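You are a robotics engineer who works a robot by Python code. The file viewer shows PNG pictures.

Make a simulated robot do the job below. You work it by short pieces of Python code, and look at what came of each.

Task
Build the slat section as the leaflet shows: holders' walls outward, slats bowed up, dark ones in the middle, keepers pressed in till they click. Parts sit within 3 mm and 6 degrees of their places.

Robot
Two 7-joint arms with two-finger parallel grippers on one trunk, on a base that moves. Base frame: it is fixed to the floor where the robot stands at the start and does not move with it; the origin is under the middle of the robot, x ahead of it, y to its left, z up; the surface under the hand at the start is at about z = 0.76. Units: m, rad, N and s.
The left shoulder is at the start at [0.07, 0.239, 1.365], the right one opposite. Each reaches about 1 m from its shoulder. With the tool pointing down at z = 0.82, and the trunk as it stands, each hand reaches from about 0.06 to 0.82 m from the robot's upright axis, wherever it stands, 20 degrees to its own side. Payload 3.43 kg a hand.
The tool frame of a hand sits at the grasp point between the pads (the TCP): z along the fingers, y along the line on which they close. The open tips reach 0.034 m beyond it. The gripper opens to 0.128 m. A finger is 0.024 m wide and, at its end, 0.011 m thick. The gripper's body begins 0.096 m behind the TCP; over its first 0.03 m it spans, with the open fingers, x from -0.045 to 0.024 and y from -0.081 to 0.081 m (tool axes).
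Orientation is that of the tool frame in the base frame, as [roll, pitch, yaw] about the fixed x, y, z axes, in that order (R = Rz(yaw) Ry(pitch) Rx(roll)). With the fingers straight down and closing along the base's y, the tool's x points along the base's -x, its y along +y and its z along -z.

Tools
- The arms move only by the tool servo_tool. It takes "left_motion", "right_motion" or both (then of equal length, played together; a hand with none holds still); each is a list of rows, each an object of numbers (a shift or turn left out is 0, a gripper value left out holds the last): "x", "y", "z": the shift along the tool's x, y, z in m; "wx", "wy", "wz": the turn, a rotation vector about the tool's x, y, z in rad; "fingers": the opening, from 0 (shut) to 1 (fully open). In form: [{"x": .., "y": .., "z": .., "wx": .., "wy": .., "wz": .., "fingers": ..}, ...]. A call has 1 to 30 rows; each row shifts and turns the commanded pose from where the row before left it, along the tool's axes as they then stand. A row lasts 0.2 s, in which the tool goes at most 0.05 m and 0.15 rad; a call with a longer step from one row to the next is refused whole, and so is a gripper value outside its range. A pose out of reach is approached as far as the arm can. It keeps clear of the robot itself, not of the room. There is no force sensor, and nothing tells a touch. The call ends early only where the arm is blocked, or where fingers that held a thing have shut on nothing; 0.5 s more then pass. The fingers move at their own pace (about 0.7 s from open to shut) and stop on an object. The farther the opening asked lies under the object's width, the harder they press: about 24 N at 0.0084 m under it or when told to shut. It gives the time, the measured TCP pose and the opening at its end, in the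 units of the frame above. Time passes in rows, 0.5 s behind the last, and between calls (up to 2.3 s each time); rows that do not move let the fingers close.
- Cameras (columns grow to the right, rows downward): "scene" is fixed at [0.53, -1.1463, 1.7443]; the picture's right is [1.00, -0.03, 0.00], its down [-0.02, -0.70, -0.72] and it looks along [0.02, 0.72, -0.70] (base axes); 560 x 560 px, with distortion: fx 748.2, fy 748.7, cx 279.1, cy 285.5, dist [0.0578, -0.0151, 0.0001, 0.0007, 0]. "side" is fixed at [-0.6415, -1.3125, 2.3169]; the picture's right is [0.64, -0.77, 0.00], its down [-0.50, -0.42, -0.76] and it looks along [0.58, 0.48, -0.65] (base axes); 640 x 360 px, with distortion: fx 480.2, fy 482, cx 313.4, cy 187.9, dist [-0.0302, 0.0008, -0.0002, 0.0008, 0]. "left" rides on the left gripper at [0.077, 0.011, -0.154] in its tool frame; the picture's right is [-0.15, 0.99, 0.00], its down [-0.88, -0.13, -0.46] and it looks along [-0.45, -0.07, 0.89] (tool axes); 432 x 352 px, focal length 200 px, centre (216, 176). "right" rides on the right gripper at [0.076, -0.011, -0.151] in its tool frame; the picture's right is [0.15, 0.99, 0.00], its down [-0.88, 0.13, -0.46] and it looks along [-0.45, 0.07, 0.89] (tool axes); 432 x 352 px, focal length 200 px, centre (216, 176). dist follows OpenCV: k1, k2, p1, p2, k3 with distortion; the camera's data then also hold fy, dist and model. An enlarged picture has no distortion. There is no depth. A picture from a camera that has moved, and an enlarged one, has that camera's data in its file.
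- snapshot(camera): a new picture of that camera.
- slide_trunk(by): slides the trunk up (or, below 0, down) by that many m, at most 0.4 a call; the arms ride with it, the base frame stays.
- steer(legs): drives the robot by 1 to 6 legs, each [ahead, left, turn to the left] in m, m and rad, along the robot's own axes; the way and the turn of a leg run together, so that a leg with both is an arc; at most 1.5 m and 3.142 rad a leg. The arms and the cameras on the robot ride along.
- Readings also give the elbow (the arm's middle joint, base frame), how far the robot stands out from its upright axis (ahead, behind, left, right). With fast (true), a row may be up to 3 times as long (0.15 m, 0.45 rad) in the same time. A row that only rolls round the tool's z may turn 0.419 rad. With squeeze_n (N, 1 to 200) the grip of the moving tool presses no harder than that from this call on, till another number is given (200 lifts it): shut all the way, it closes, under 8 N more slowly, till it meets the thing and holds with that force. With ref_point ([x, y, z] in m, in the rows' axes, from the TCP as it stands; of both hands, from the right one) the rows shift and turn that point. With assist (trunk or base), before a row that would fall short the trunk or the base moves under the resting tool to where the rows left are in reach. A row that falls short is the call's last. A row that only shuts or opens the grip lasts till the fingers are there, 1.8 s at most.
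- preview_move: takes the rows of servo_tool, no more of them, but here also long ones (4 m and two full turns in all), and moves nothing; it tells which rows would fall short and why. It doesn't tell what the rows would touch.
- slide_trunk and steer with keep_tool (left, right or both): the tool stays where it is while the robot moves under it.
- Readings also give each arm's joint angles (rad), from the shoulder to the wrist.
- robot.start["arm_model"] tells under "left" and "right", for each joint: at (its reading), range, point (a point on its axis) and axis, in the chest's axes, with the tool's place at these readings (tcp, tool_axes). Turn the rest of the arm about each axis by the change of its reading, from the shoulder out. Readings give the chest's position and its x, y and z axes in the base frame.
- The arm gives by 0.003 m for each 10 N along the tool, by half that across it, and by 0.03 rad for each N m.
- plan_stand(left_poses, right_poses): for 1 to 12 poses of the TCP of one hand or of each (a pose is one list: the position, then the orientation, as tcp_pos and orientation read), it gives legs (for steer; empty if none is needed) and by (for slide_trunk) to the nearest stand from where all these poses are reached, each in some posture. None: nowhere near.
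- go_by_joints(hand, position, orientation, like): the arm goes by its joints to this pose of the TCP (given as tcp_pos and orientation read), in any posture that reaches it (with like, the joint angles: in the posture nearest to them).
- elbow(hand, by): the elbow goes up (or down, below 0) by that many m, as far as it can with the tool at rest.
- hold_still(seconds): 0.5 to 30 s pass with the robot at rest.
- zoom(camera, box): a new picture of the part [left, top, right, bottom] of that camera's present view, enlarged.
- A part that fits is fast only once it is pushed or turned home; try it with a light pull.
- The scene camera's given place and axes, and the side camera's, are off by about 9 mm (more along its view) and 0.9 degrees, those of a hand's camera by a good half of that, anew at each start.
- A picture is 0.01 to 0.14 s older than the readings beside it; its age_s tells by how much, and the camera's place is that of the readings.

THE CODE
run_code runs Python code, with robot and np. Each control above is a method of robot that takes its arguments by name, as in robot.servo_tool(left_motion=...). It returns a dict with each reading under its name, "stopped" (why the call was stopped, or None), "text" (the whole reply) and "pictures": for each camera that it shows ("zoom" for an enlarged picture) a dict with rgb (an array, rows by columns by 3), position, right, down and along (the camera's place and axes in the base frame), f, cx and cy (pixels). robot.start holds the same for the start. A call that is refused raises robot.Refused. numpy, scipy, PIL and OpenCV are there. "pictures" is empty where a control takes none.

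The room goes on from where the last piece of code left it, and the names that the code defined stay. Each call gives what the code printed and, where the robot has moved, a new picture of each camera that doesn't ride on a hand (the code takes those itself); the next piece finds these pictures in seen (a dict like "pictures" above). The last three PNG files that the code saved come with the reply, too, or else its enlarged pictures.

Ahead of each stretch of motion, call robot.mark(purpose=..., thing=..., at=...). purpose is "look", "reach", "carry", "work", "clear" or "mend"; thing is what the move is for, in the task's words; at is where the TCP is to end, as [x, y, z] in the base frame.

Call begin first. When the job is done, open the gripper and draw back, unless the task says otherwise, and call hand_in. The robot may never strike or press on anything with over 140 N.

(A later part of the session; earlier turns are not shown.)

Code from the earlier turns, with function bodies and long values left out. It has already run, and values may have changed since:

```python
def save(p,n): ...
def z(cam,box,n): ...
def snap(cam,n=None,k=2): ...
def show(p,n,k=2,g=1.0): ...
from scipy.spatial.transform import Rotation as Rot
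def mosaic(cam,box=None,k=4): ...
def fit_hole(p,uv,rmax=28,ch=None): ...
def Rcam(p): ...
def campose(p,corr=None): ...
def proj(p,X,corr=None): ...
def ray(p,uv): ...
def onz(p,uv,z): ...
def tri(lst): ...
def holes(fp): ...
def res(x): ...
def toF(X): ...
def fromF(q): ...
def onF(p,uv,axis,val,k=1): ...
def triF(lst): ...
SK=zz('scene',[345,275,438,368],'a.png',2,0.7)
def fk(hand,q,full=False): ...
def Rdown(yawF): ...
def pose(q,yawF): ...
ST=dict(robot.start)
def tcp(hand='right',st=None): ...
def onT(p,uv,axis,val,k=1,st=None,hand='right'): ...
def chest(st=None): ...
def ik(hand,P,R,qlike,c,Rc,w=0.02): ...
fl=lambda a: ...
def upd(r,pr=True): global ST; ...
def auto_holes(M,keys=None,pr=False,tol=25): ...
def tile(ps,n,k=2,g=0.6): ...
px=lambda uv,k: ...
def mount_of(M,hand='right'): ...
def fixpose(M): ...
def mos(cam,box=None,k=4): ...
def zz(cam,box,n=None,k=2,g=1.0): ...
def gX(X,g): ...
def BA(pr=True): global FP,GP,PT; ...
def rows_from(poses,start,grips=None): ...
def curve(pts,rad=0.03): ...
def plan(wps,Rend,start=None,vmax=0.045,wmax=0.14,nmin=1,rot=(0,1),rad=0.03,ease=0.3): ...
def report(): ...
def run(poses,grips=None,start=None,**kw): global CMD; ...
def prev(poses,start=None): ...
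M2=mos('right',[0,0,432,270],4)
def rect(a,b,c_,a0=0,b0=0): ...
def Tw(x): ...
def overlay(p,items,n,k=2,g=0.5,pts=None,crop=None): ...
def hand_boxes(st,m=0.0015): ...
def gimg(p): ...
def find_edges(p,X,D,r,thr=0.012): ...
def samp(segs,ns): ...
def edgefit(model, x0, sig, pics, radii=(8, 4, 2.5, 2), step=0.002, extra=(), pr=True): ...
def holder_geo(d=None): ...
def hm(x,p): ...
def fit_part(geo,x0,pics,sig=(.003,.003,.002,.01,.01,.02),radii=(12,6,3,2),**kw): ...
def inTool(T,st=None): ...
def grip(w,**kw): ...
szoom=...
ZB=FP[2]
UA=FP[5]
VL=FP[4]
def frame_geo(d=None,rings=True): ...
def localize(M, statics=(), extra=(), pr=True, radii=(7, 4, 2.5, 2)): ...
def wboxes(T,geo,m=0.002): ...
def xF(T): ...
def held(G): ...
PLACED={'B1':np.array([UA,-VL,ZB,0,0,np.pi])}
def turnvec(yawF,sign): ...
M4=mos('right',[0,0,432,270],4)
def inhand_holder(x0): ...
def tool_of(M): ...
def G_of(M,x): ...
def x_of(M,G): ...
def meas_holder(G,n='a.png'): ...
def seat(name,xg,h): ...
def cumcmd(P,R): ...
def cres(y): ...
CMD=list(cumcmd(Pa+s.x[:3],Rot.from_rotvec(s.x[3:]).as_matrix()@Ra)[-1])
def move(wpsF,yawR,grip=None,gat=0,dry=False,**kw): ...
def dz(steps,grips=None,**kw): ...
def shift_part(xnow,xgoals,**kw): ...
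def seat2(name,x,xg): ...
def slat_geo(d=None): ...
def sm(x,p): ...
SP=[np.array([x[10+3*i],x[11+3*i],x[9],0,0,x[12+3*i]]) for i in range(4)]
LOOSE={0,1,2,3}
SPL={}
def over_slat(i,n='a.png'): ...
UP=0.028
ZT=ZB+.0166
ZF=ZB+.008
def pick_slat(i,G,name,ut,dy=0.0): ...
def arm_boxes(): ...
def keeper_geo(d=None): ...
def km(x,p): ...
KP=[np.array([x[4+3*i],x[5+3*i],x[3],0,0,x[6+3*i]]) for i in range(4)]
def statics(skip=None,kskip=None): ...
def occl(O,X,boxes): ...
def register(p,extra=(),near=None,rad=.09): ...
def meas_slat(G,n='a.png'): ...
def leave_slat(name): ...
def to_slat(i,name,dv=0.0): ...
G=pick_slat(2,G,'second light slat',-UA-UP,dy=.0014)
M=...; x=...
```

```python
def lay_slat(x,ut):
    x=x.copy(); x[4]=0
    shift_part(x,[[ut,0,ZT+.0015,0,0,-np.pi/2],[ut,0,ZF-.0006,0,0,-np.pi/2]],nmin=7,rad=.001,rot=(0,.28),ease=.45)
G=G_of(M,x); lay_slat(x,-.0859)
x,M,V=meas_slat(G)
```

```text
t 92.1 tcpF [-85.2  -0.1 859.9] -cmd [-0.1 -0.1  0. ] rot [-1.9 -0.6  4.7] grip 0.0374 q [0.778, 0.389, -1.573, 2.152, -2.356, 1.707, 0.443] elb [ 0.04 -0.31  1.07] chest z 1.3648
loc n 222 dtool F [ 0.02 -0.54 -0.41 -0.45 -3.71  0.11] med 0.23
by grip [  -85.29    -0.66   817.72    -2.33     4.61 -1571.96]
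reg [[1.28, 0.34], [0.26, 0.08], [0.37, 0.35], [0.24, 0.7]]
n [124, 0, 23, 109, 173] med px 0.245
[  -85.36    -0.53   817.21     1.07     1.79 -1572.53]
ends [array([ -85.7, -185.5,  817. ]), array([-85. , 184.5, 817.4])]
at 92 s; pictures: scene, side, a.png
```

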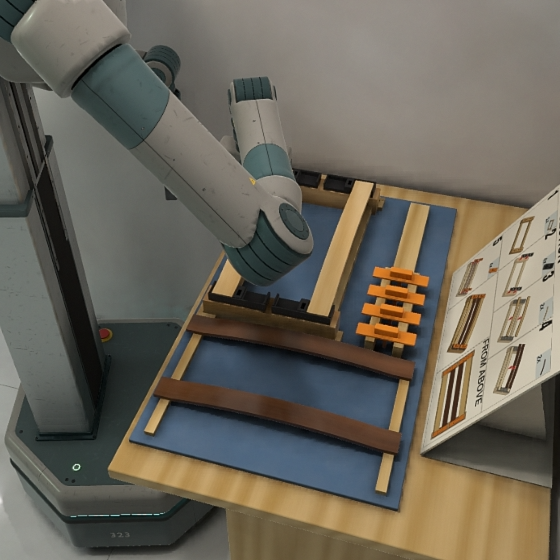

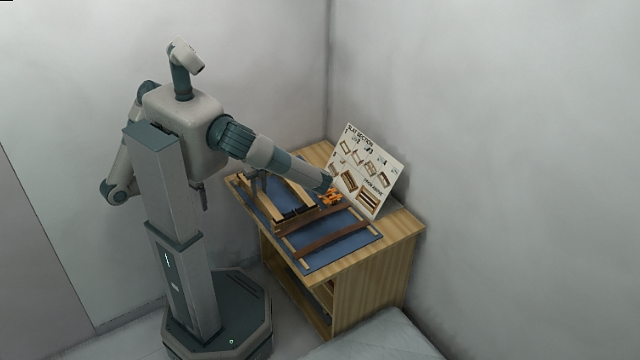

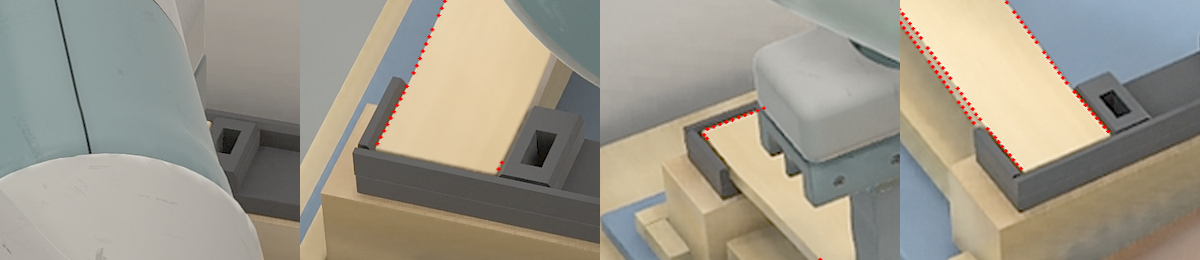

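```python
SPL['L0']=np.array([-.0856,0,ZF+.0003,0,0,-np.pi/2])
leave_slat('second light slat'); to_slat(1,'first dark slat')
M,x,G=over_slat(1)
V=[szoom([SP[1][0]+s_*.19,SP[1][1],.783],cam=c_) for c_ in('scene','side') for s_ in(1,-1)]
print(fit_part(slat_geo(),SP[1],V,sig=(.003,.003,.0003,.002,.002,.01),radii=(5,3,2),step=.004,extra=arm_boxes())*1000)
```

```text
t 92.6 tcpF [-84.2   0.5 859.2] -cmd [ 0.8  0.5 -0.7] rot [-1.9 -0.6  4.7] grip 0.0439 q [0.777, 0.389, -1.573, 2.15, -2.358, 1.705, 0.442] elb [ 0.04 -0.31  1.07] chest z 1.3647
t 93.7 tcpF [-84.3   0.6 888.6] -cmd [ 0.7  0.5 -1.3] rot [-1.9 -0.6  4.7] grip 0.0439 q [0.808, 0.382, -1.541, 2.208, -2.304, 1.765, 0.476] elb [ 0.05 -0.31  1.08] chest z 1.3647
t 97.3 tcpF [  65.8 -387.   848.1] -cmd [ 0.2 -1.5  0.1] rot [ 3.6 -2.   1.9] grip 0.0439 q [1.072, 1.323, -1.881, 2.065, -2.14, 0.962, -1.892] elb [-0.05 -0.63  1.29] chest z 1.3648
loc n 218 dtool F [  0.83   7.35  -0.12 -35.21 -10.73 -11.37] med 0.13
n [35] med px 0.215
slat [  66.4615 -384.9902  779.2247   -0.051    -0.0009    1.8832] G [ 1.0474 -3.2065 68.8855] tool-cmd [ 1.0127  5.8887 -0.0176]
n [66, 63, 182, 188] med px 0.365
[  66.38   -384.2362  776.2263    0.0836   12.555     9.0757]
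at 97 s; pictures: scene, side, a.png
```

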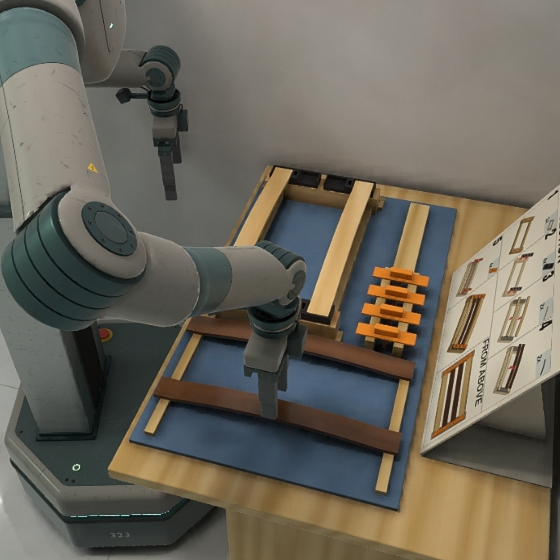

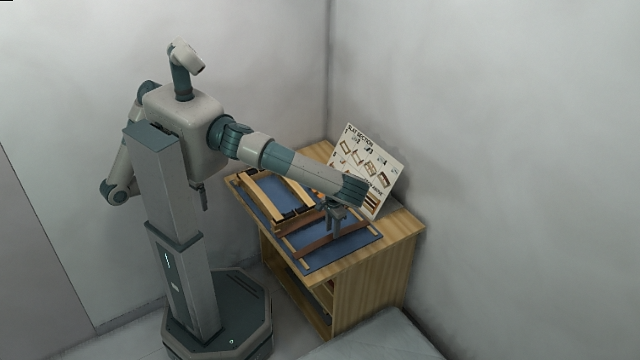

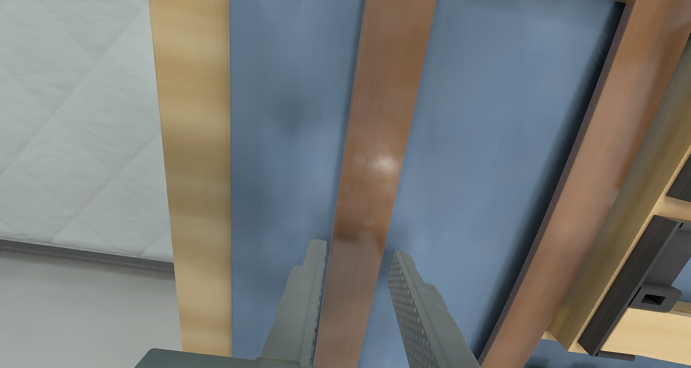

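```python
from scipy.optimize import least_squares as _lsq
def least_squares(f,x0,loss='linear',f_scale=1.0,**kw):
    if loss=='linear': return _lsq(f,x0,**kw)
    n=len(x0)
    def g(y):
        r=np.array(f(y),float); d=r[:-n]; z_=(d/f_scale)**2
        rho=np.log1p(z_) if loss=='cauchy' else 2*(np.sqrt(1+z_)-1)
        r[:-n]=np.sign(d)*f_scale*np.sqrt(rho); return r
    s=_lsq(g,x0,**kw); s.fun=np.array(f(s.x)); return s
M=mos('right',[0,0,432,230],4)
items=[(Tw(SP[i]),slat_geo()[0],(0,255,0)) for i in LOOSE]+[(Tw([0,0,ZB,0,0,0]),frame_geo()[0][:8],(255,0,0)),(Tw(PLACED['B1']),holder_geo()[0],(255,255,0))]
overlay(M,items,'a.png',.7,.7)
tile([overlay(p,items[:2],None,1,crop=[130,150,430,410]) for p in V[:2]]+[overlay(p,items[:2],None,2,crop=[245,115,395,245]) for p in V[2:]],'b.png',1,1)
```

```text
at 97 s; pictures: a.png, b.png
```

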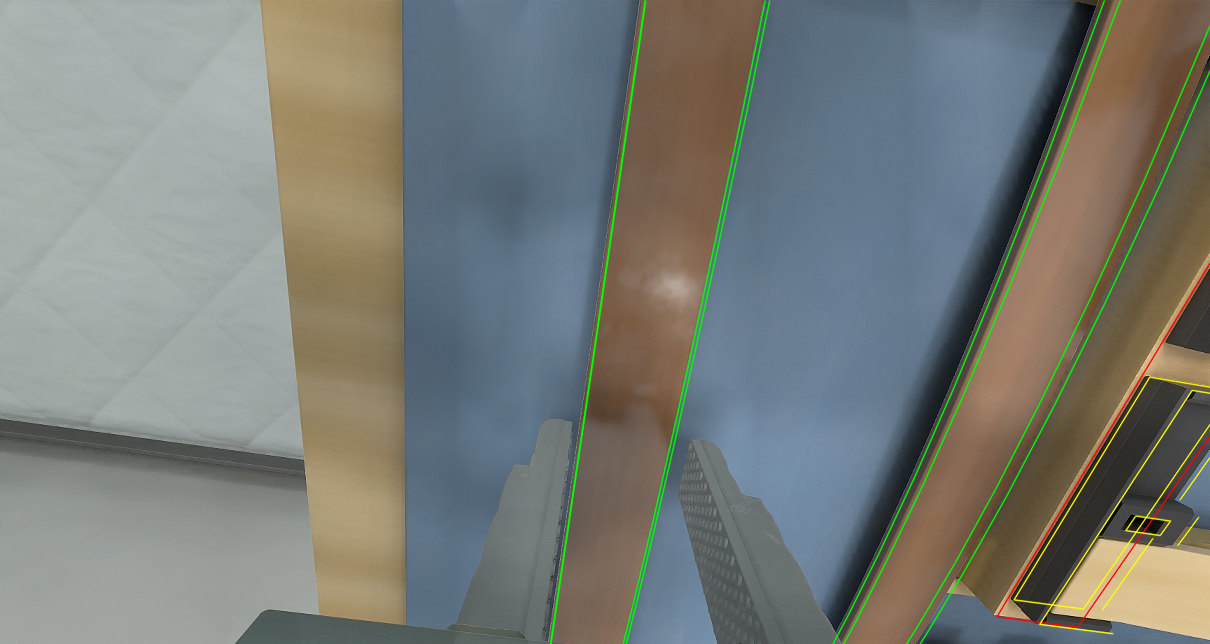

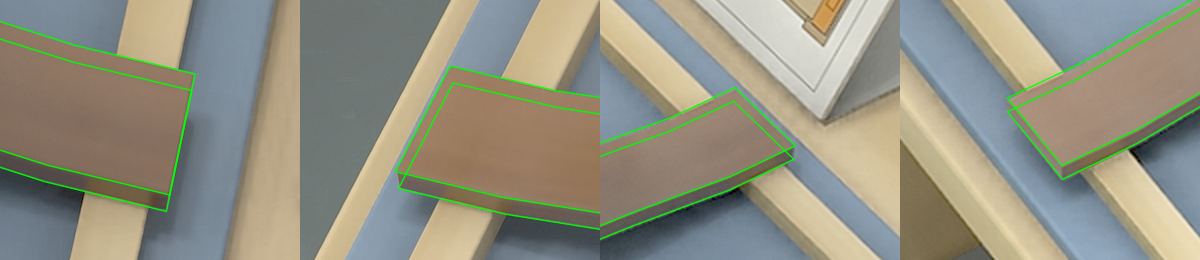

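```python
localize.__defaults__=((),(),True,(12,7,4,2.5,2))
M,x,G=over_slat(1,None)
if np.abs(M['dtool'][3:]).max()<.008 and len(M['_pts'])>100 and abs(x[1]-SP[1][1])<.001:
    G=pick_slat(1,G,'first dark slat',UA-UP)
    if G is not None:
        LOOSE.discard(1); x,M,V=meas_slat(G)
else: overlay(M,[],'a.png',.6,.7,pts=np.vstack([M['_pts'],M['_lpts']]))
```

```text
loc n 390 dtool F [-0.04  1.36  0.54  1.1   0.34 -0.94] med 0.13
n [146] med px 0.155
slat [  66.4569 -386.3843  779.6293    0.7357    0.6336    0.0454] G [-0.5327 -1.0973 69.0059] tool-cmd [ 0.1471 -0.1098  0.6386]
t 98.6 tcpF [  66.  -386.4  820.9] -cmd [-0.2  0.2 -1.1] rot [ 3.6 -2.  -0.1] grip 0.0439 q [1.026, 1.286, -1.89, 2.005, -2.168, 0.911, -1.881] elb [-0.04 -0.62  1.28] chest z 1.3648
loc n 240 dtool F [ 0.7  -0.52  0.66  0.97 -0.15 -0.72] med 0.25
n [128] med px 0.45
slat [  66.4581 -385.8544  778.8286   -0.4374    0.275     0.6123] G [ 0.3217  0.8697 42.7363] tool-cmd [ 0.4925 -0.3208 -0.433 ]
t 99.1 tcpF [  65.9 -386.7  820.9] -cmd [-0.3 -0.1 -1.1] rot [-1.6 -2.   0.9] grip 0.0375 q [1.026, 1.285, -1.888, 2.007, -2.173, 0.918, -1.876] elb [-0.04 -0.62  1.28] chest z 1.3648
loc n 240 dtool F [ 0.82 -0.54  0.8   1.26  0.04 -1.23] med 0.24
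n [97] med px 0.445
slat [  66.4112 -387.1715  778.7017    0.9597    2.4001    2.8394] G [ 0.3465  0.0362 43.0014] tool-cmd [ 0.4793 -0.5947 -0.2904]
17 every row is in reach
t 103.1 tcpF [ 30.   -0.1 873.5] -cmd [ 0.1 -0.1 -0.2] rot [ 1.  -1.6  7.5] grip 0.0376 q [0.953, 0.466, -1.546, 1.972, -2.182, 1.55, 0.234] elb [ 0.08 -0.33  1.14] chest z 1.3653
loc n 427 dtool F [-1.18 -0.39  0.39 -0.54 -1.96  1.61] med 0.24
by grip [   28.99    -0.15   830.89     4.84    -4.8  -1558.32]
reg [[1.54, 0.51], [0.68, 0.14], [0.71, -0.11], [0.34, 0.27]]
n [136, 0, 67, 128, 204] med px 0.235
[   28.86     1.05   831.21     5.75    -4.22 -1561.78]
ends [array([  30.5, -183.9,  830.2]), array([ 27.2, 186. , 832.3])]
at 103 s; pictures: scene, side, a.png
```

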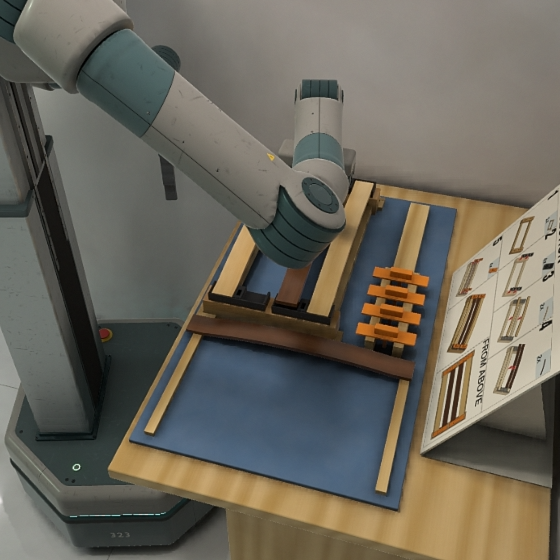

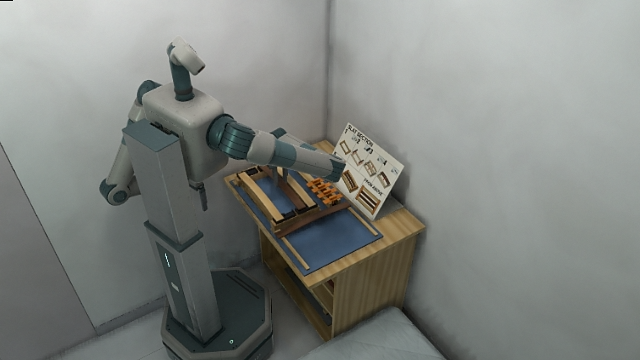

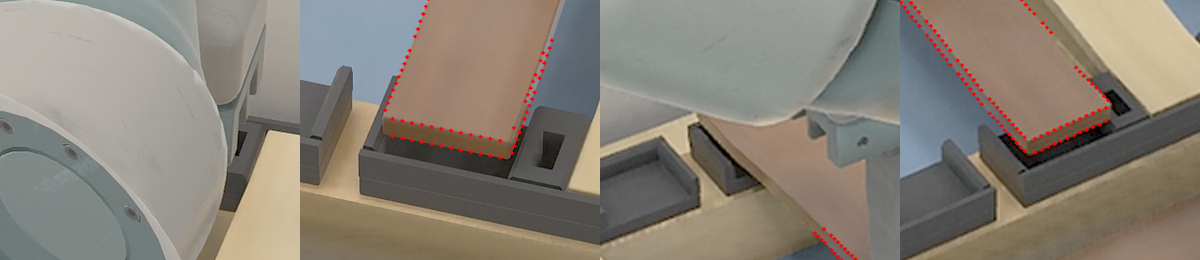

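```python
x[1]=.00045; x[3]=.004; G=G_of(M,x); lay_slat(x,.0297)
x,M,V=meas_slat(G)
```

```text
t 104.7 tcpF [ 30.8  -0.1 859.4] -cmd [0.  0.2 0.5] rot [-0.  -0.6  6.5] grip 0.0376 q [0.935, 0.461, -1.555, 1.943, -2.201, 1.534, 0.229] elb [ 0.08 -0.33  1.13] chest z 1.3654
loc n 379 dtool F [-1.26 -0.36  0.51 -0.37 -4.08  1.11] med 0.25
by grip [   29.66     0.33   817.23    -0.85    -5.39 -1572.28]
reg [[1.07, 0.23], [0.53, 0.15], [0.48, 0.33], [0.37, 0.46]]
n [136, 0, 60, 115, 197] med px 0.24
[   29.74     0.87   817.3      1.36    -4.55 -1571.5 ]
ends [array([  29.6, -184.1,  817. ]), array([ 29.9, 185.9, 817.5])]
at 105 s; pictures: scene, side, a.png
```

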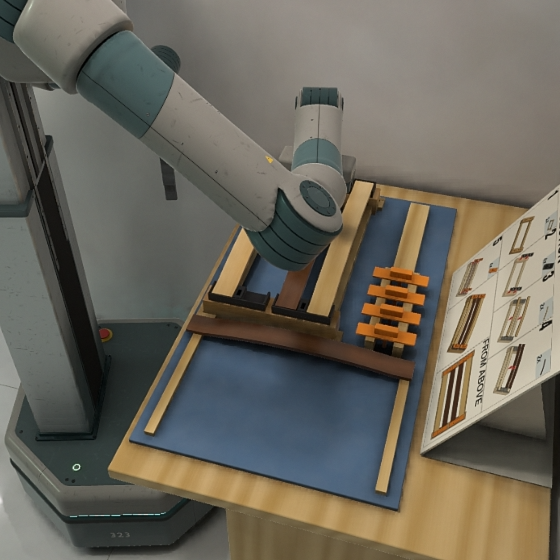

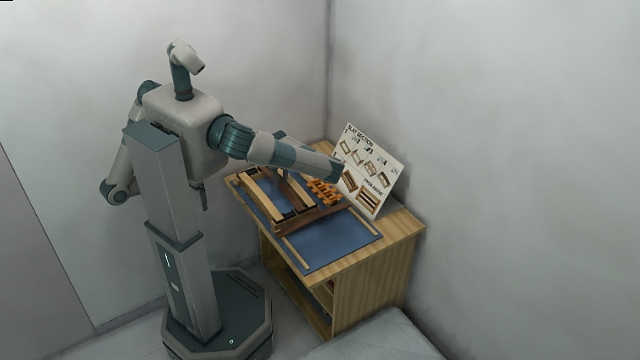

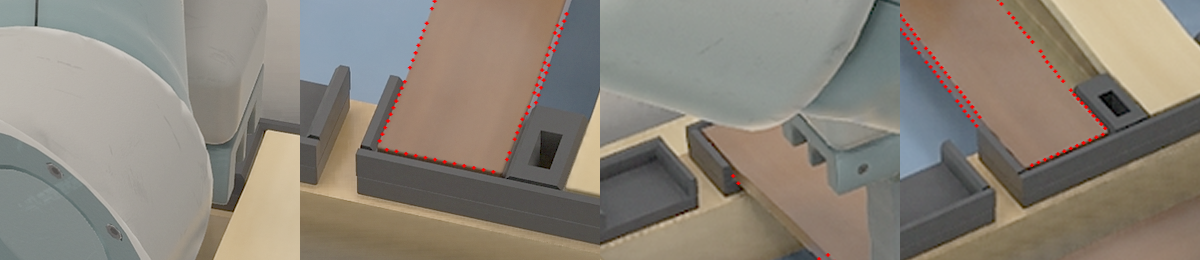

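```python
SPL['D1']=np.array([.0297,0.0003,ZF+.0003,0,0,-np.pi/2])
leave_slat('first dark slat')
robot.mark(purpose='reach',thing='second dark slat',at=fl(fromF([SP[3][0],SP[3][1],.822])))
move([[SP[3][0]-.001,SP[3][1]+.004,.887],[SP[3][0]-.0006,SP[3][1],.868]],SP[3][5],rad=.03,ease=.2)
M,x,G=over_slat(3)
```

```text
t 105.3 tcpF [ 30.2   0.2 858.9] -cmd [-0.6  0.4 -0. ] rot [0.  0.6 6.5] grip 0.0437 q [0.934, 0.461, -1.557, 1.943, -2.201, 1.531, 0.227] elb [ 0.08 -0.33  1.13] chest z 1.3653
t 106.4 tcpF [ 31.   -0.1 889.6] -cmd [0.3 0.2 0.7] rot [-0.  -0.6  4.5] grip 0.0437 q [0.97, 0.468, -1.531, 1.995, -2.157, 1.581, 0.253] elb [ 0.08 -0.33  1.14] chest z 1.3653
t 110.0 tcpF [  64.6 -239.8  867.5] -cmd [ 0.6  0.2 -0.5] rot [-5.6 -4.   1.8] grip 0.0437 q [1.136, 1.028, -1.861, 2.15, -2.164, 1.176, -1.557] elb [ 0.04 -0.54  1.25] chest z 1.3652
loc n 628 dtool F [-0.44 -0.68  1.43  1.55 -0.99 -1.99] med 0.27
n [161] med px 0.235
slat [  64.6054 -240.2709  780.227    -0.1323   -0.8534   -0.0515] G [-0.0496  0.6037 88.7073] tool-cmd [ 0.1281 -0.4496  0.9348]
at 110 s; pictures: scene, side, a.png
```

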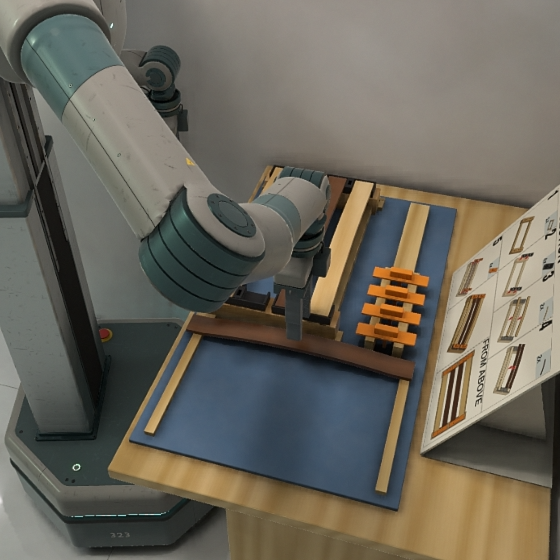

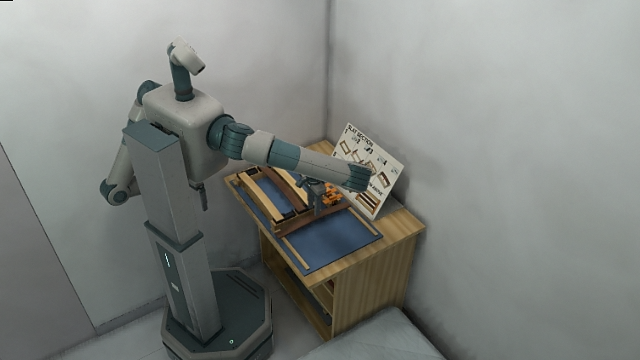

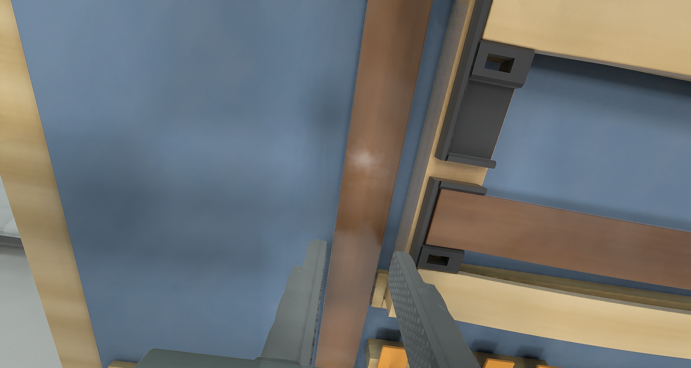

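```python
def pick_slat(i,G,name,ut,dy=0.0):
    P,R=CMD; tg=toF(P+R@np.array([G[0][0],G[0][1]+dy,G[0][2]-.043]))
    move([[tg[0],tg[1],toF(P)[2]-.008],tg],R,vmax=.014,rad=.003)
    M,x,G=over_slat(i,None)
    if abs(tcp()[0][2]-CMD[0][2])>.003 or abs(G[0][1]+dy)>.002: print('off'); show(M,'a.png',.6,.7); return None
    grip(0)
    if not .034<ST['right_grip_width']<.0395: print('bad grip'); return None
    M,x,G=over_slat(i,None)
    robot.mark(purpose='carry',thing=name+', into the holders',at=fl(fromF([ut,0,ZF+G[0][2]])))
    P,R=CMD; up=[(P+[0,0,d],R) for d in(.008,.024,.044,.062)]; p0=toF(P); zc=.856+G[0][2]
    d=np.array([ut,0])-p0[:2]; d/=np.linalg.norm(d)
    ps=up+plan([fromF(np.r_[p0[:2]+d*.01,zc]),fromF([ut-d[0]*.012,-d[1]*.012,zc]),fromF([ut+.001,0,ZT+.005+G[0][2]])],Rdown(-np.pi/2-.007),up[-1],wmax=.145,ease=.2,rad=.04)
    prev(ps); run(ps); return G
G=pick_slat(3,G,'second dark slat',-UA+UP,dy=-.0007)
if G is not None:
    LOOSE.discard(3); x,M,V=meas_slat(G)
```

```text
t 111.4 tcpF [  65.6 -240.9  822.2] -cmd [ 1.6 -0.7 -0.1] rot [-3.6 -2.   1.8] grip 0.0437 q [1.077, 0.983, -1.895, 2.053, -2.222, 1.098, -1.557] elb [ 0.04 -0.53  1.23] chest z 1.3649
loc n 379 dtool F [-0.52 -0.13  0.6   1.71 -2.39 -3.05] med 0.31
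n [130] med px 0.29
slat [  64.5619 -240.2557  779.6467    0.4147    0.9365    0.1262] G [ 0.7136  0.8226 43.1516] tool-cmd [ 1.0508 -0.8355  0.5099]
t 112.3 tcpF [  65.3 -240.6  822.1] -cmd [ 1.3 -0.5 -0.2] rot [-3.6 -2.   1.8] grip 0.0377 q [1.077, 0.983, -1.894, 2.053, -2.222, 1.098, -1.555] elb [ 0.04 -0.53  1.23] chest z 1.3649
loc n 392 dtool F [-0.56 -0.21  0.7   2.09 -2.69 -3.47] med 0.37
n [97] med px 0.25
slat [  64.4999 -240.8047  779.1814    0.9429    4.2026    1.461 ] G [ 0.4722  0.1201 43.6184] tool-cmd [ 0.7331 -0.6974  0.509 ]
18 every row is in reach
t 116.3 tcpF [-28.7  -1.2 873.7] -cmd [ 0.3 -1.2 -0.6] rot [4.  2.6 8.5] grip 0.0377 q [0.89, 0.436, -1.564, 2.089, -2.248, 1.623, 0.363] elb [ 0.07 -0.32  1.11] chest z 1.3645
loc n 548 dtool F [-0.76 -0.16  0.69 -1.25 -1.66  1.13] med 0.15
by grip [  -29.36    -0.76   830.77    11.64    -1.47 -1564.93]
reg [[1.22, 0.19], [0.52, -0.03], [0.53, -0.02], [0.32, 0.38]]
n [136, 0, 64, 144, 206] med px 0.19
[  -29.78     0.51   831.19     5.41    13.9  -1568.8 ]
ends [array([ -29.4, -184.5,  830.2]), array([-30.1, 185.5, 832.2])]
at 116 s; pictures: scene, side, a.png
```

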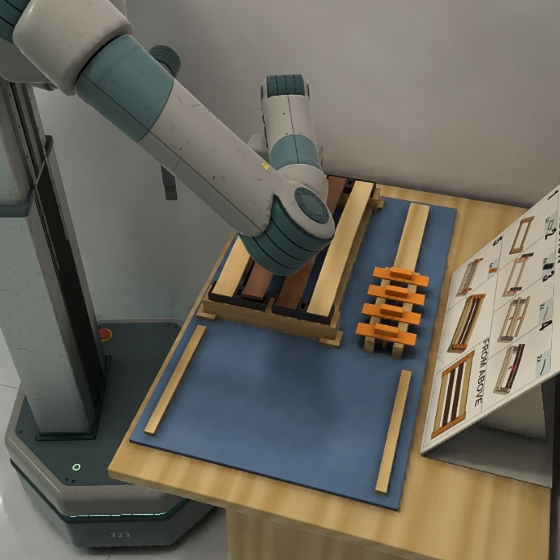

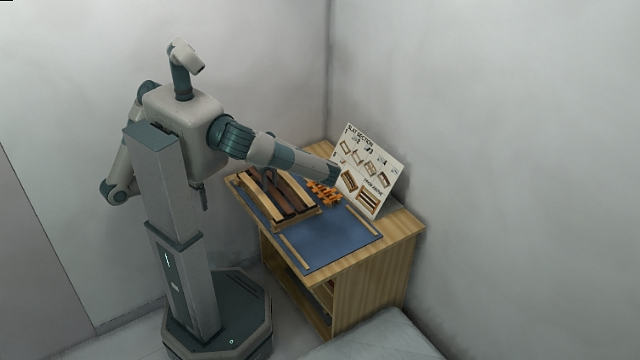

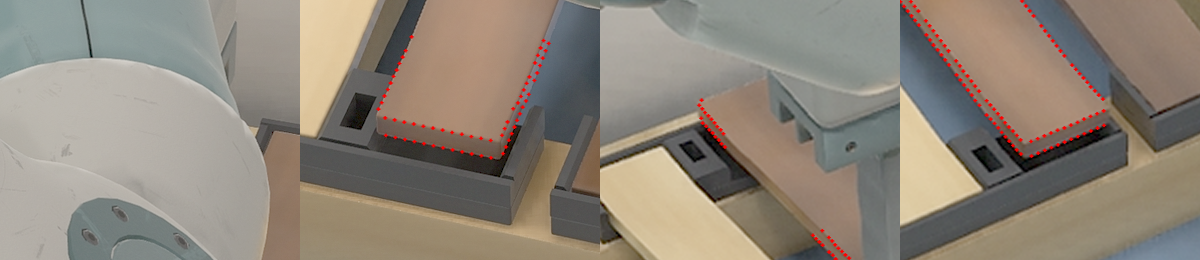

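```python
x[1]=.0001; x[3]=.004; G=G_of(M,x); lay_slat(x,-.0298)
x,M,V=meas_slat(G)
# keeper handle and stem from earlier pictures
k=KP[0]
print('stem front',[((onF(SK,a,1,k[1]-.003,2)-k[:3])*1000).round(1) for a in [(459,785),(499,792),(447,862),(489,869),(462,879),(476,880)]])
print('stem side',[((onF(M2,a,0,k[0]-.003,.75)-k[:3])*1000).round(1) for a in [(200,362),(202,376),(180,360),(175,372),(178,386)]])
print('handle',[((onF(SK,a,1,k[1]-.007,2)-k[:3])*1000).round(1) for a in [(352,700),(632,755),(358,645),(640,700)]])
K4=overlay(M4,[],None,4,.6,crop=[1340,610,1560,800]); K2=overlay(M2,[],None,4,.6,crop=[180,440,440,630]); tile([K4,K2],'b.png',.6,1)
```

```text
t 117.8 tcpF [-29.2   0.3 864.8] -cmd [-0.2  0.3  5.3] rot [ 2.9 -5.6 -1.5] grip 0.0377 q [0.878, 0.431, -1.573, 2.068, -2.269, 1.616, 0.365] elb [ 0.06 -0.32  1.11] chest z 1.3648
loc n 530 dtool F [-0.23 -1.17  0.12 -2.41 -2.66  2.48] med 0.18
by grip [  -29.31     0.35   821.71    -2.05     4.7  -1579.48]
reg [[1.21, 0.13], [0.26, -0.05], [0.57, -0.04], [0.26, 0.41]]
n [116, 0, 35, 115, 183] med px 0.24
[  -29.7     -1.3    822.35    15.66    13.67 -1581.26]
ends [array([ -31.7, -186.3,  819.5]), array([-27.7, 183.7, 825.2])]
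stem front [array([ -3.2,  -3. , -11.8]), array([  2.5,  -3. , -11.5]), array([ -3.4,  -3. , -28.3]), array([  2.6,  -3. , -27.9]), array([ -0.9,  -3. , -31.2]), array([  1. ,  -3. , -30.7])]
stem side [array([ -3. ,   6.8, -25.1]), array([-3. , 18.9, -7.5]), array([ -3. ,  -0.3, -23.6]), array([-3. ,  8.7, -7.3]), array([-3. , 20.2,  8.1])]
handle [array([-19.3,  -7. ,   5.2]), array([20.2, -7. ,  6. ]), array([-19.4,  -7. ,  16.5]), array([20. , -7. , 17.3])]
at 118 s; pictures: scene, side, a.png, b.png
```

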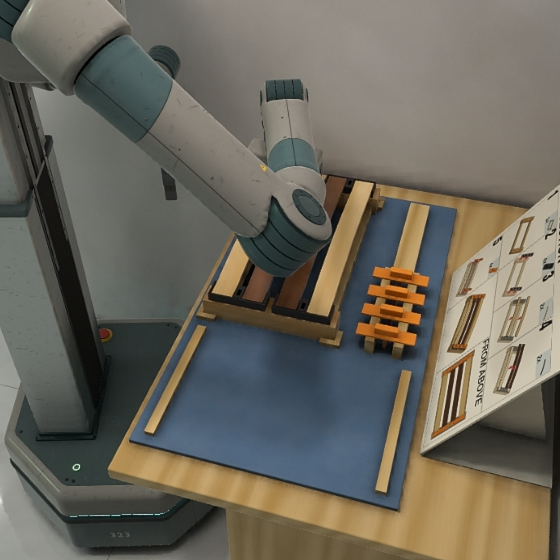

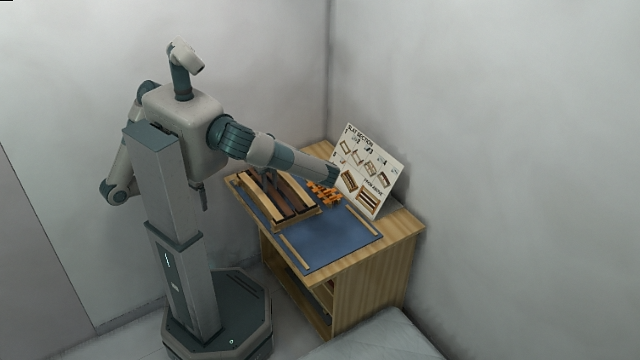

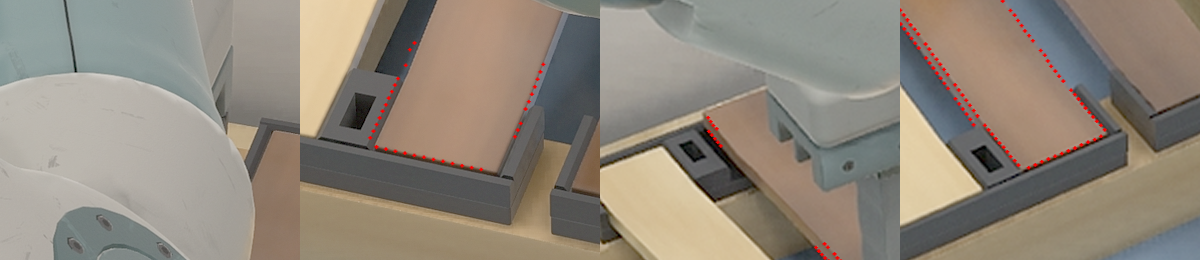

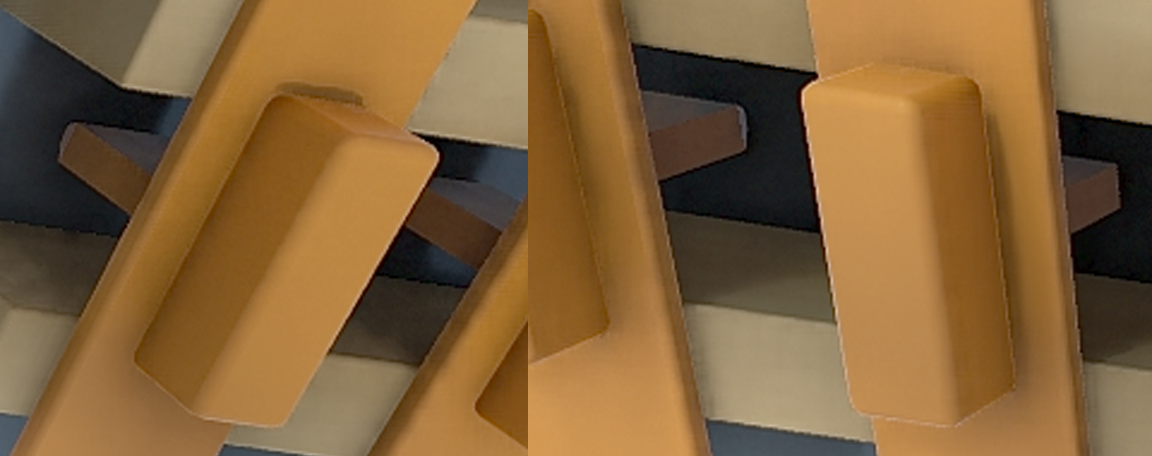

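```python
ex=[b for T in statics() for b in wboxes(T[:2],T[2:],0)]+arm_boxes()
x=fit_part(slat_geo(),np.array([-.029,0,.8217,.022,0,-np.pi/2-.005]),[M]+V,sig=(.002,.002,.001,.01,.03,.005),radii=(6,4,3,2),step=.003,extra=ex); print(x*1000)
T=Tw(x); print('ends',[(toF(T[0]+T[1]@[s_*.197,0,0])*1000).round(1) for s_ in(1,-1)])
for k in('A0','B0'): print(k,fit_part(holder_geo(),PLACED[k],V,sig=(.002,.002,.0003,.01,.01,.01),radii=(4,3,2),extra=wboxes(T,slat_geo(),0)+wboxes(Tw(SPL['L0']),slat_geo(),0)+arm_boxes())*1000)
tile([szoom([-.03,VL,ZT],half=18,cam='side'),szoom([-.03,-VL,ZT],half=28)],'a.png',1,.6)
overlay(M,[],'b.png',.45,.7,pts=M['_pts']);
```

```text
n [124, 0, 46, 117, 178] med px 0.24
[  -29.1328     0.9257   821.5841    23.5417     1.8143 -1577.2567]
ends [array([ -30.4, -196. ,  816.9]), array([-27.9, 197.9, 826.2])]
n [0, 0, 78, 0] med px 0.065
A0 [-57.998  184.6863 809.0554  -3.6833   2.0024   1.097 ]
n [0, 124, 0, 109] med px 0.08
B0 [ -57.924  -184.4781  808.978     7.0493   -0.8828 3140.1268]
at 118 s; pictures: a.png, b.png
```

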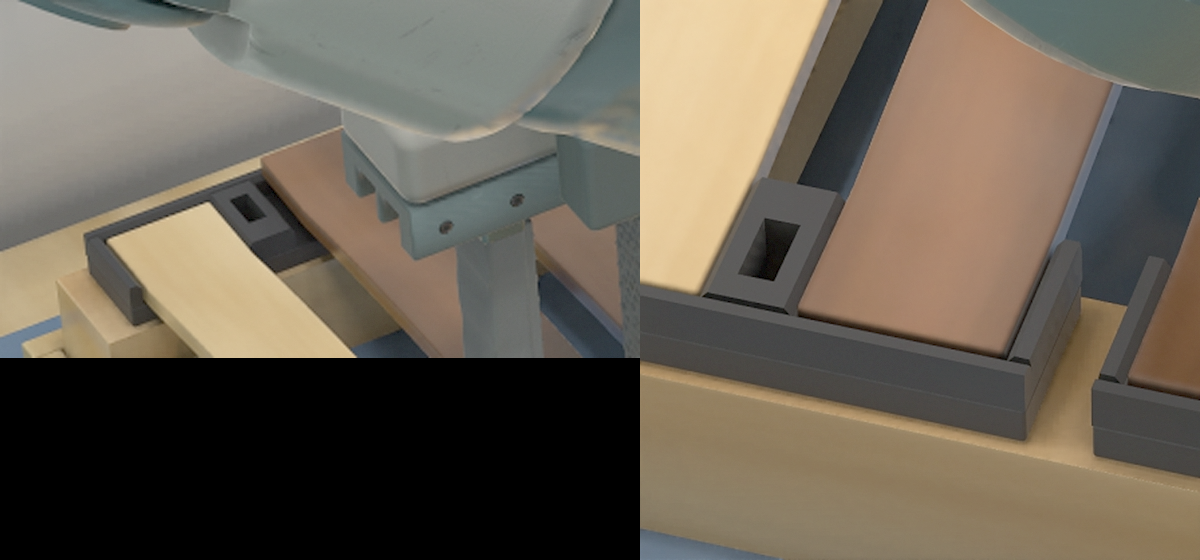

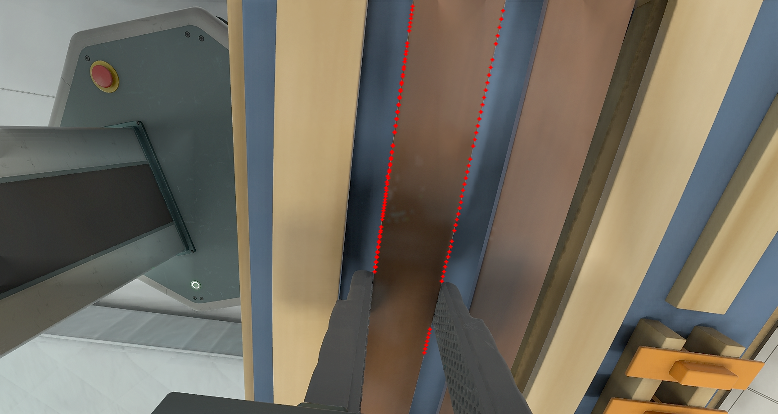

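```python
G=G_of(M,x)
robot.mark(purpose='mend',thing='second dark slat, left end off the pocket rim',at=fl(fromF([-.0298,0,ZF+.043])))
P,R=CMD; p0=toF(P); Rn=Rot.from_euler('z',.004).as_matrix()@R
run([(fromF(p0+[0,0,.0035]),R),(fromF(p0+[0,0,.0065]),R),(fromF(p0+[-.0005,-.0005,.0068]),Rot.from_euler('z',.002).as_matrix()@R),(fromF(p0+[-.001,-.001,.0068]),Rn)])
x,M,V=meas_slat(G)
```

```text
t 119.2 tcpF [-29.5  -0.8 865.3] -cmd [ 0.4  0.1 -1. ] rot [-3.  -4.6  0.5] grip 0.0377 q [0.88, 0.431, -1.574, 2.075, -2.265, 1.623, 0.367] elb [ 0.07 -0.32  1.11] chest z 1.3645
loc n 523 dtool F [-1.19 -1.18  0.44 -0.95 -1.73  1.94] med 0.21
by grip [  -30.55    -0.44   822.4     18.98     3.91 -1571.84]
reg [[1.29, 0.19], [-1.57, -0.43], [0.58, 0.17], [-0.45, 0.7]]
n [133, 0, 48, 130, 192] med px 0.34
[  -30.54    -0.34   822.61    19.85     6.37 -1570.4 ]
ends [array([ -30.5, -185.3,  818.9]), array([-30.6, 184.6, 826.3])]
at 119 s; pictures: scene, side, a.png
```

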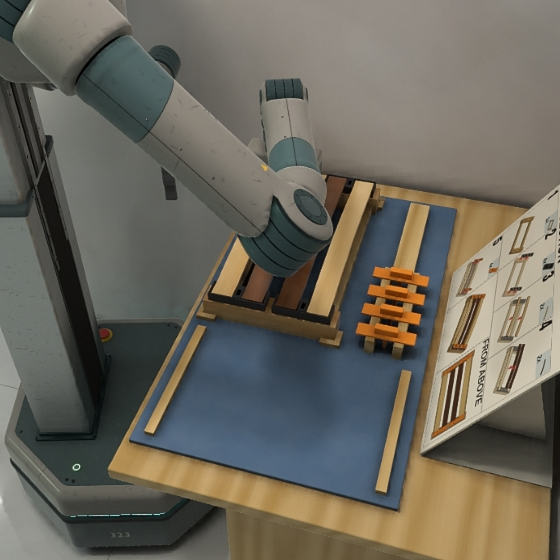

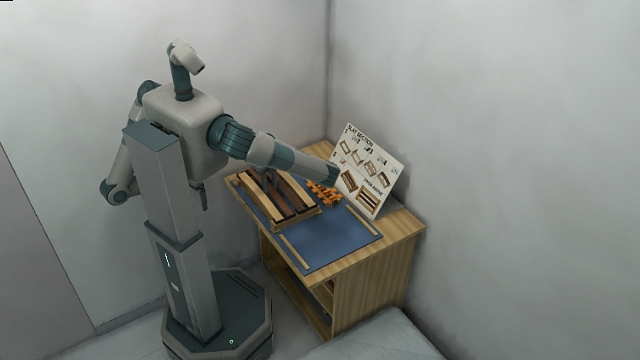

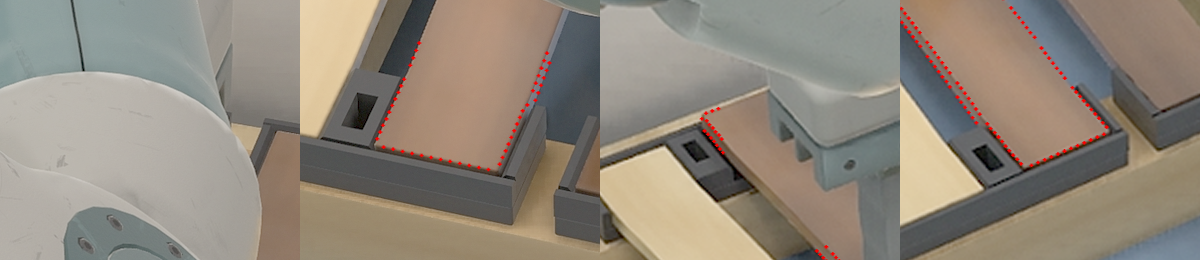

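```python
G=G_of(M,x); x[4]=0; x[5]=-np.pi/2
shift_part(x,[[-.0301,-.0002,ZF-.0004,0.002,0,-np.pi/2]],nmin=5)
x,M,V=meas_slat(G)
```

```text
t 120.7 tcpF [-29.8   0.1 861. ] -cmd [-0.3  0.1  0.6] rot [-2.2 -4.5 -0.4] grip 0.0377 q [0.878, 0.419, -1.58, 2.054, -2.264, 1.628, 0.363] elb [ 0.06 -0.32  1.1 ] chest z 1.3645
loc n 515 dtool F [-0.49 -1.15 -0.66 -1.77 -1.59  2.6 ] med 0.24
by grip [  -30.15    -0.12   817.19     2.03     6.55 -1570.83]
reg [[1.08, 0.15], [-1.47, -0.43], [0.36, 0.25], [-0.48, 0.76]]
n [120, 0, 37, 114, 173] med px 0.255
[  -30.2     -0.19   817.34     2.37    11.18 -1570.59]
ends [array([ -30.2, -185.2,  816.9]), array([-30.2, 184.8, 817.8])]
at 121 s; pictures: scene, side, a.png
```

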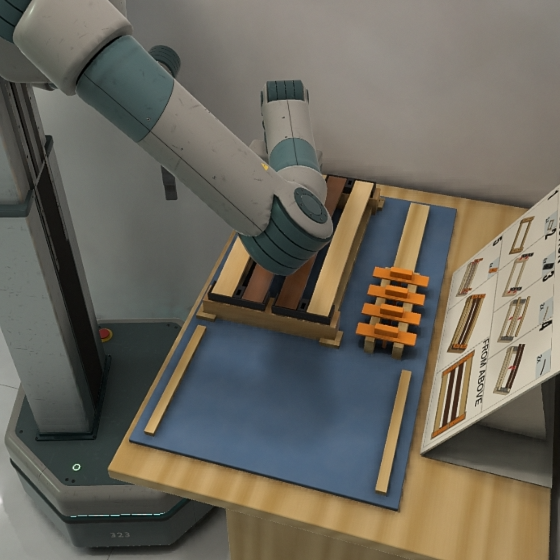

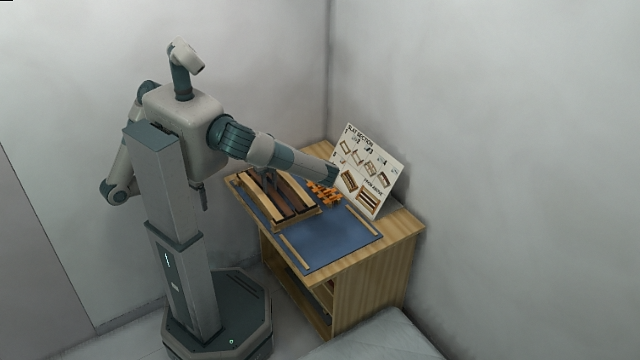

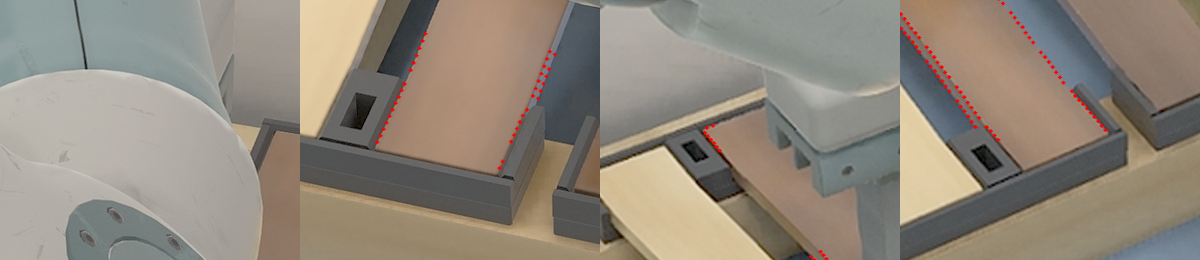

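```python
SPL['D0']=np.array([-.0302,0,ZF+.0003,0,0,-np.pi/2])
leave_slat('second dark slat')
def to_keeper(i,name,zc=.887):
    robot.mark(purpose='reach',thing=name,at=fl(fromF([KP[i][0],KP[i][1],.8393])))
    tg=np.array([KP[i][0],KP[i][1]+.0007,.866]); p0=toF(CMD[0]); d=(tg-p0)[:2]; d/=np.linalg.norm(d)
    move([np.r_[tg[:2]-d*.008,zc],tg],KP[i][5],grip=.024,gat=2,rad=.04,ease=.22)
def over_keeper(i,n='a.png'):
    M=mos('right',[0,0,432,230],4); localize(M,statics(None,i),extra=wboxes(Tw(KP[i]),keeper_geo()))
    x=fit_part(keeper_geo(),KP[i],[M],sig=(.002,.002,.0002,.001,.001,.01),radii=(8,5,3,2)); G=G_of(M,x); print('keeper',(x*1000).round(2),'G',(G[0]*1000).round(2),'tool-cmd',((toF(tool_of(M)[0])-toF(CMD[0]))*1000).round(2))
    if n: overlay(M,[],n,0.45,0.7,pts=M['_pts'])
    return M,x,G
to_keeper(0,'first keeper')
M,x,G=over_keeper(0)
MS2=mos('scene',[190,155,400,350],4); show(MS2,'b.png',1,.65)
```

```text
t 121.6 tcpF [-29.9   0.3 860.7] -cmd [-0.4  0.3  0.3] rot [-2.2 -2.5 -0.5] grip 0.0438 q [0.878, 0.419, -1.58, 2.053, -2.262, 1.628, 0.363] elb [ 0.06 -0.32  1.1 ] chest z 1.3645
t 122.6 tcpF [-29.5  -0.5 891.1] -cmd [-0.  -0.5  0.7] rot [-2.2 -4.5 -0.4] grip 0.0438 q [0.911, 0.419, -1.55, 2.108, -2.213, 1.681, 0.393] elb [ 0.07 -0.32  1.11] chest z 1.3645
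t 125.9 tcpF [ 204.7 -187.6  866.5] -cmd [-0.   0.6  0.5] rot [ 2.6 -1.   5.7] grip 0.0244 q [1.187, 0.838, -1.74, 1.717, -1.92, 1.168, -1.868] elb [ 0.08 -0.48  1.25] chest z 1.3664
loc n 448 dtool F [-0.34 -0.66 -0.7   0.15  3.66  0.92] med 0.14
n [75] med px 0.255
keeper [ 204.2  -188.61  801.67    0.02    0.24    2.36] G [ 0.03 -0.54 64.13] tool-cmd [-0.37 -0.04 -0.2 ]
at 126 s; pictures: scene, side, a.png, b.png
```

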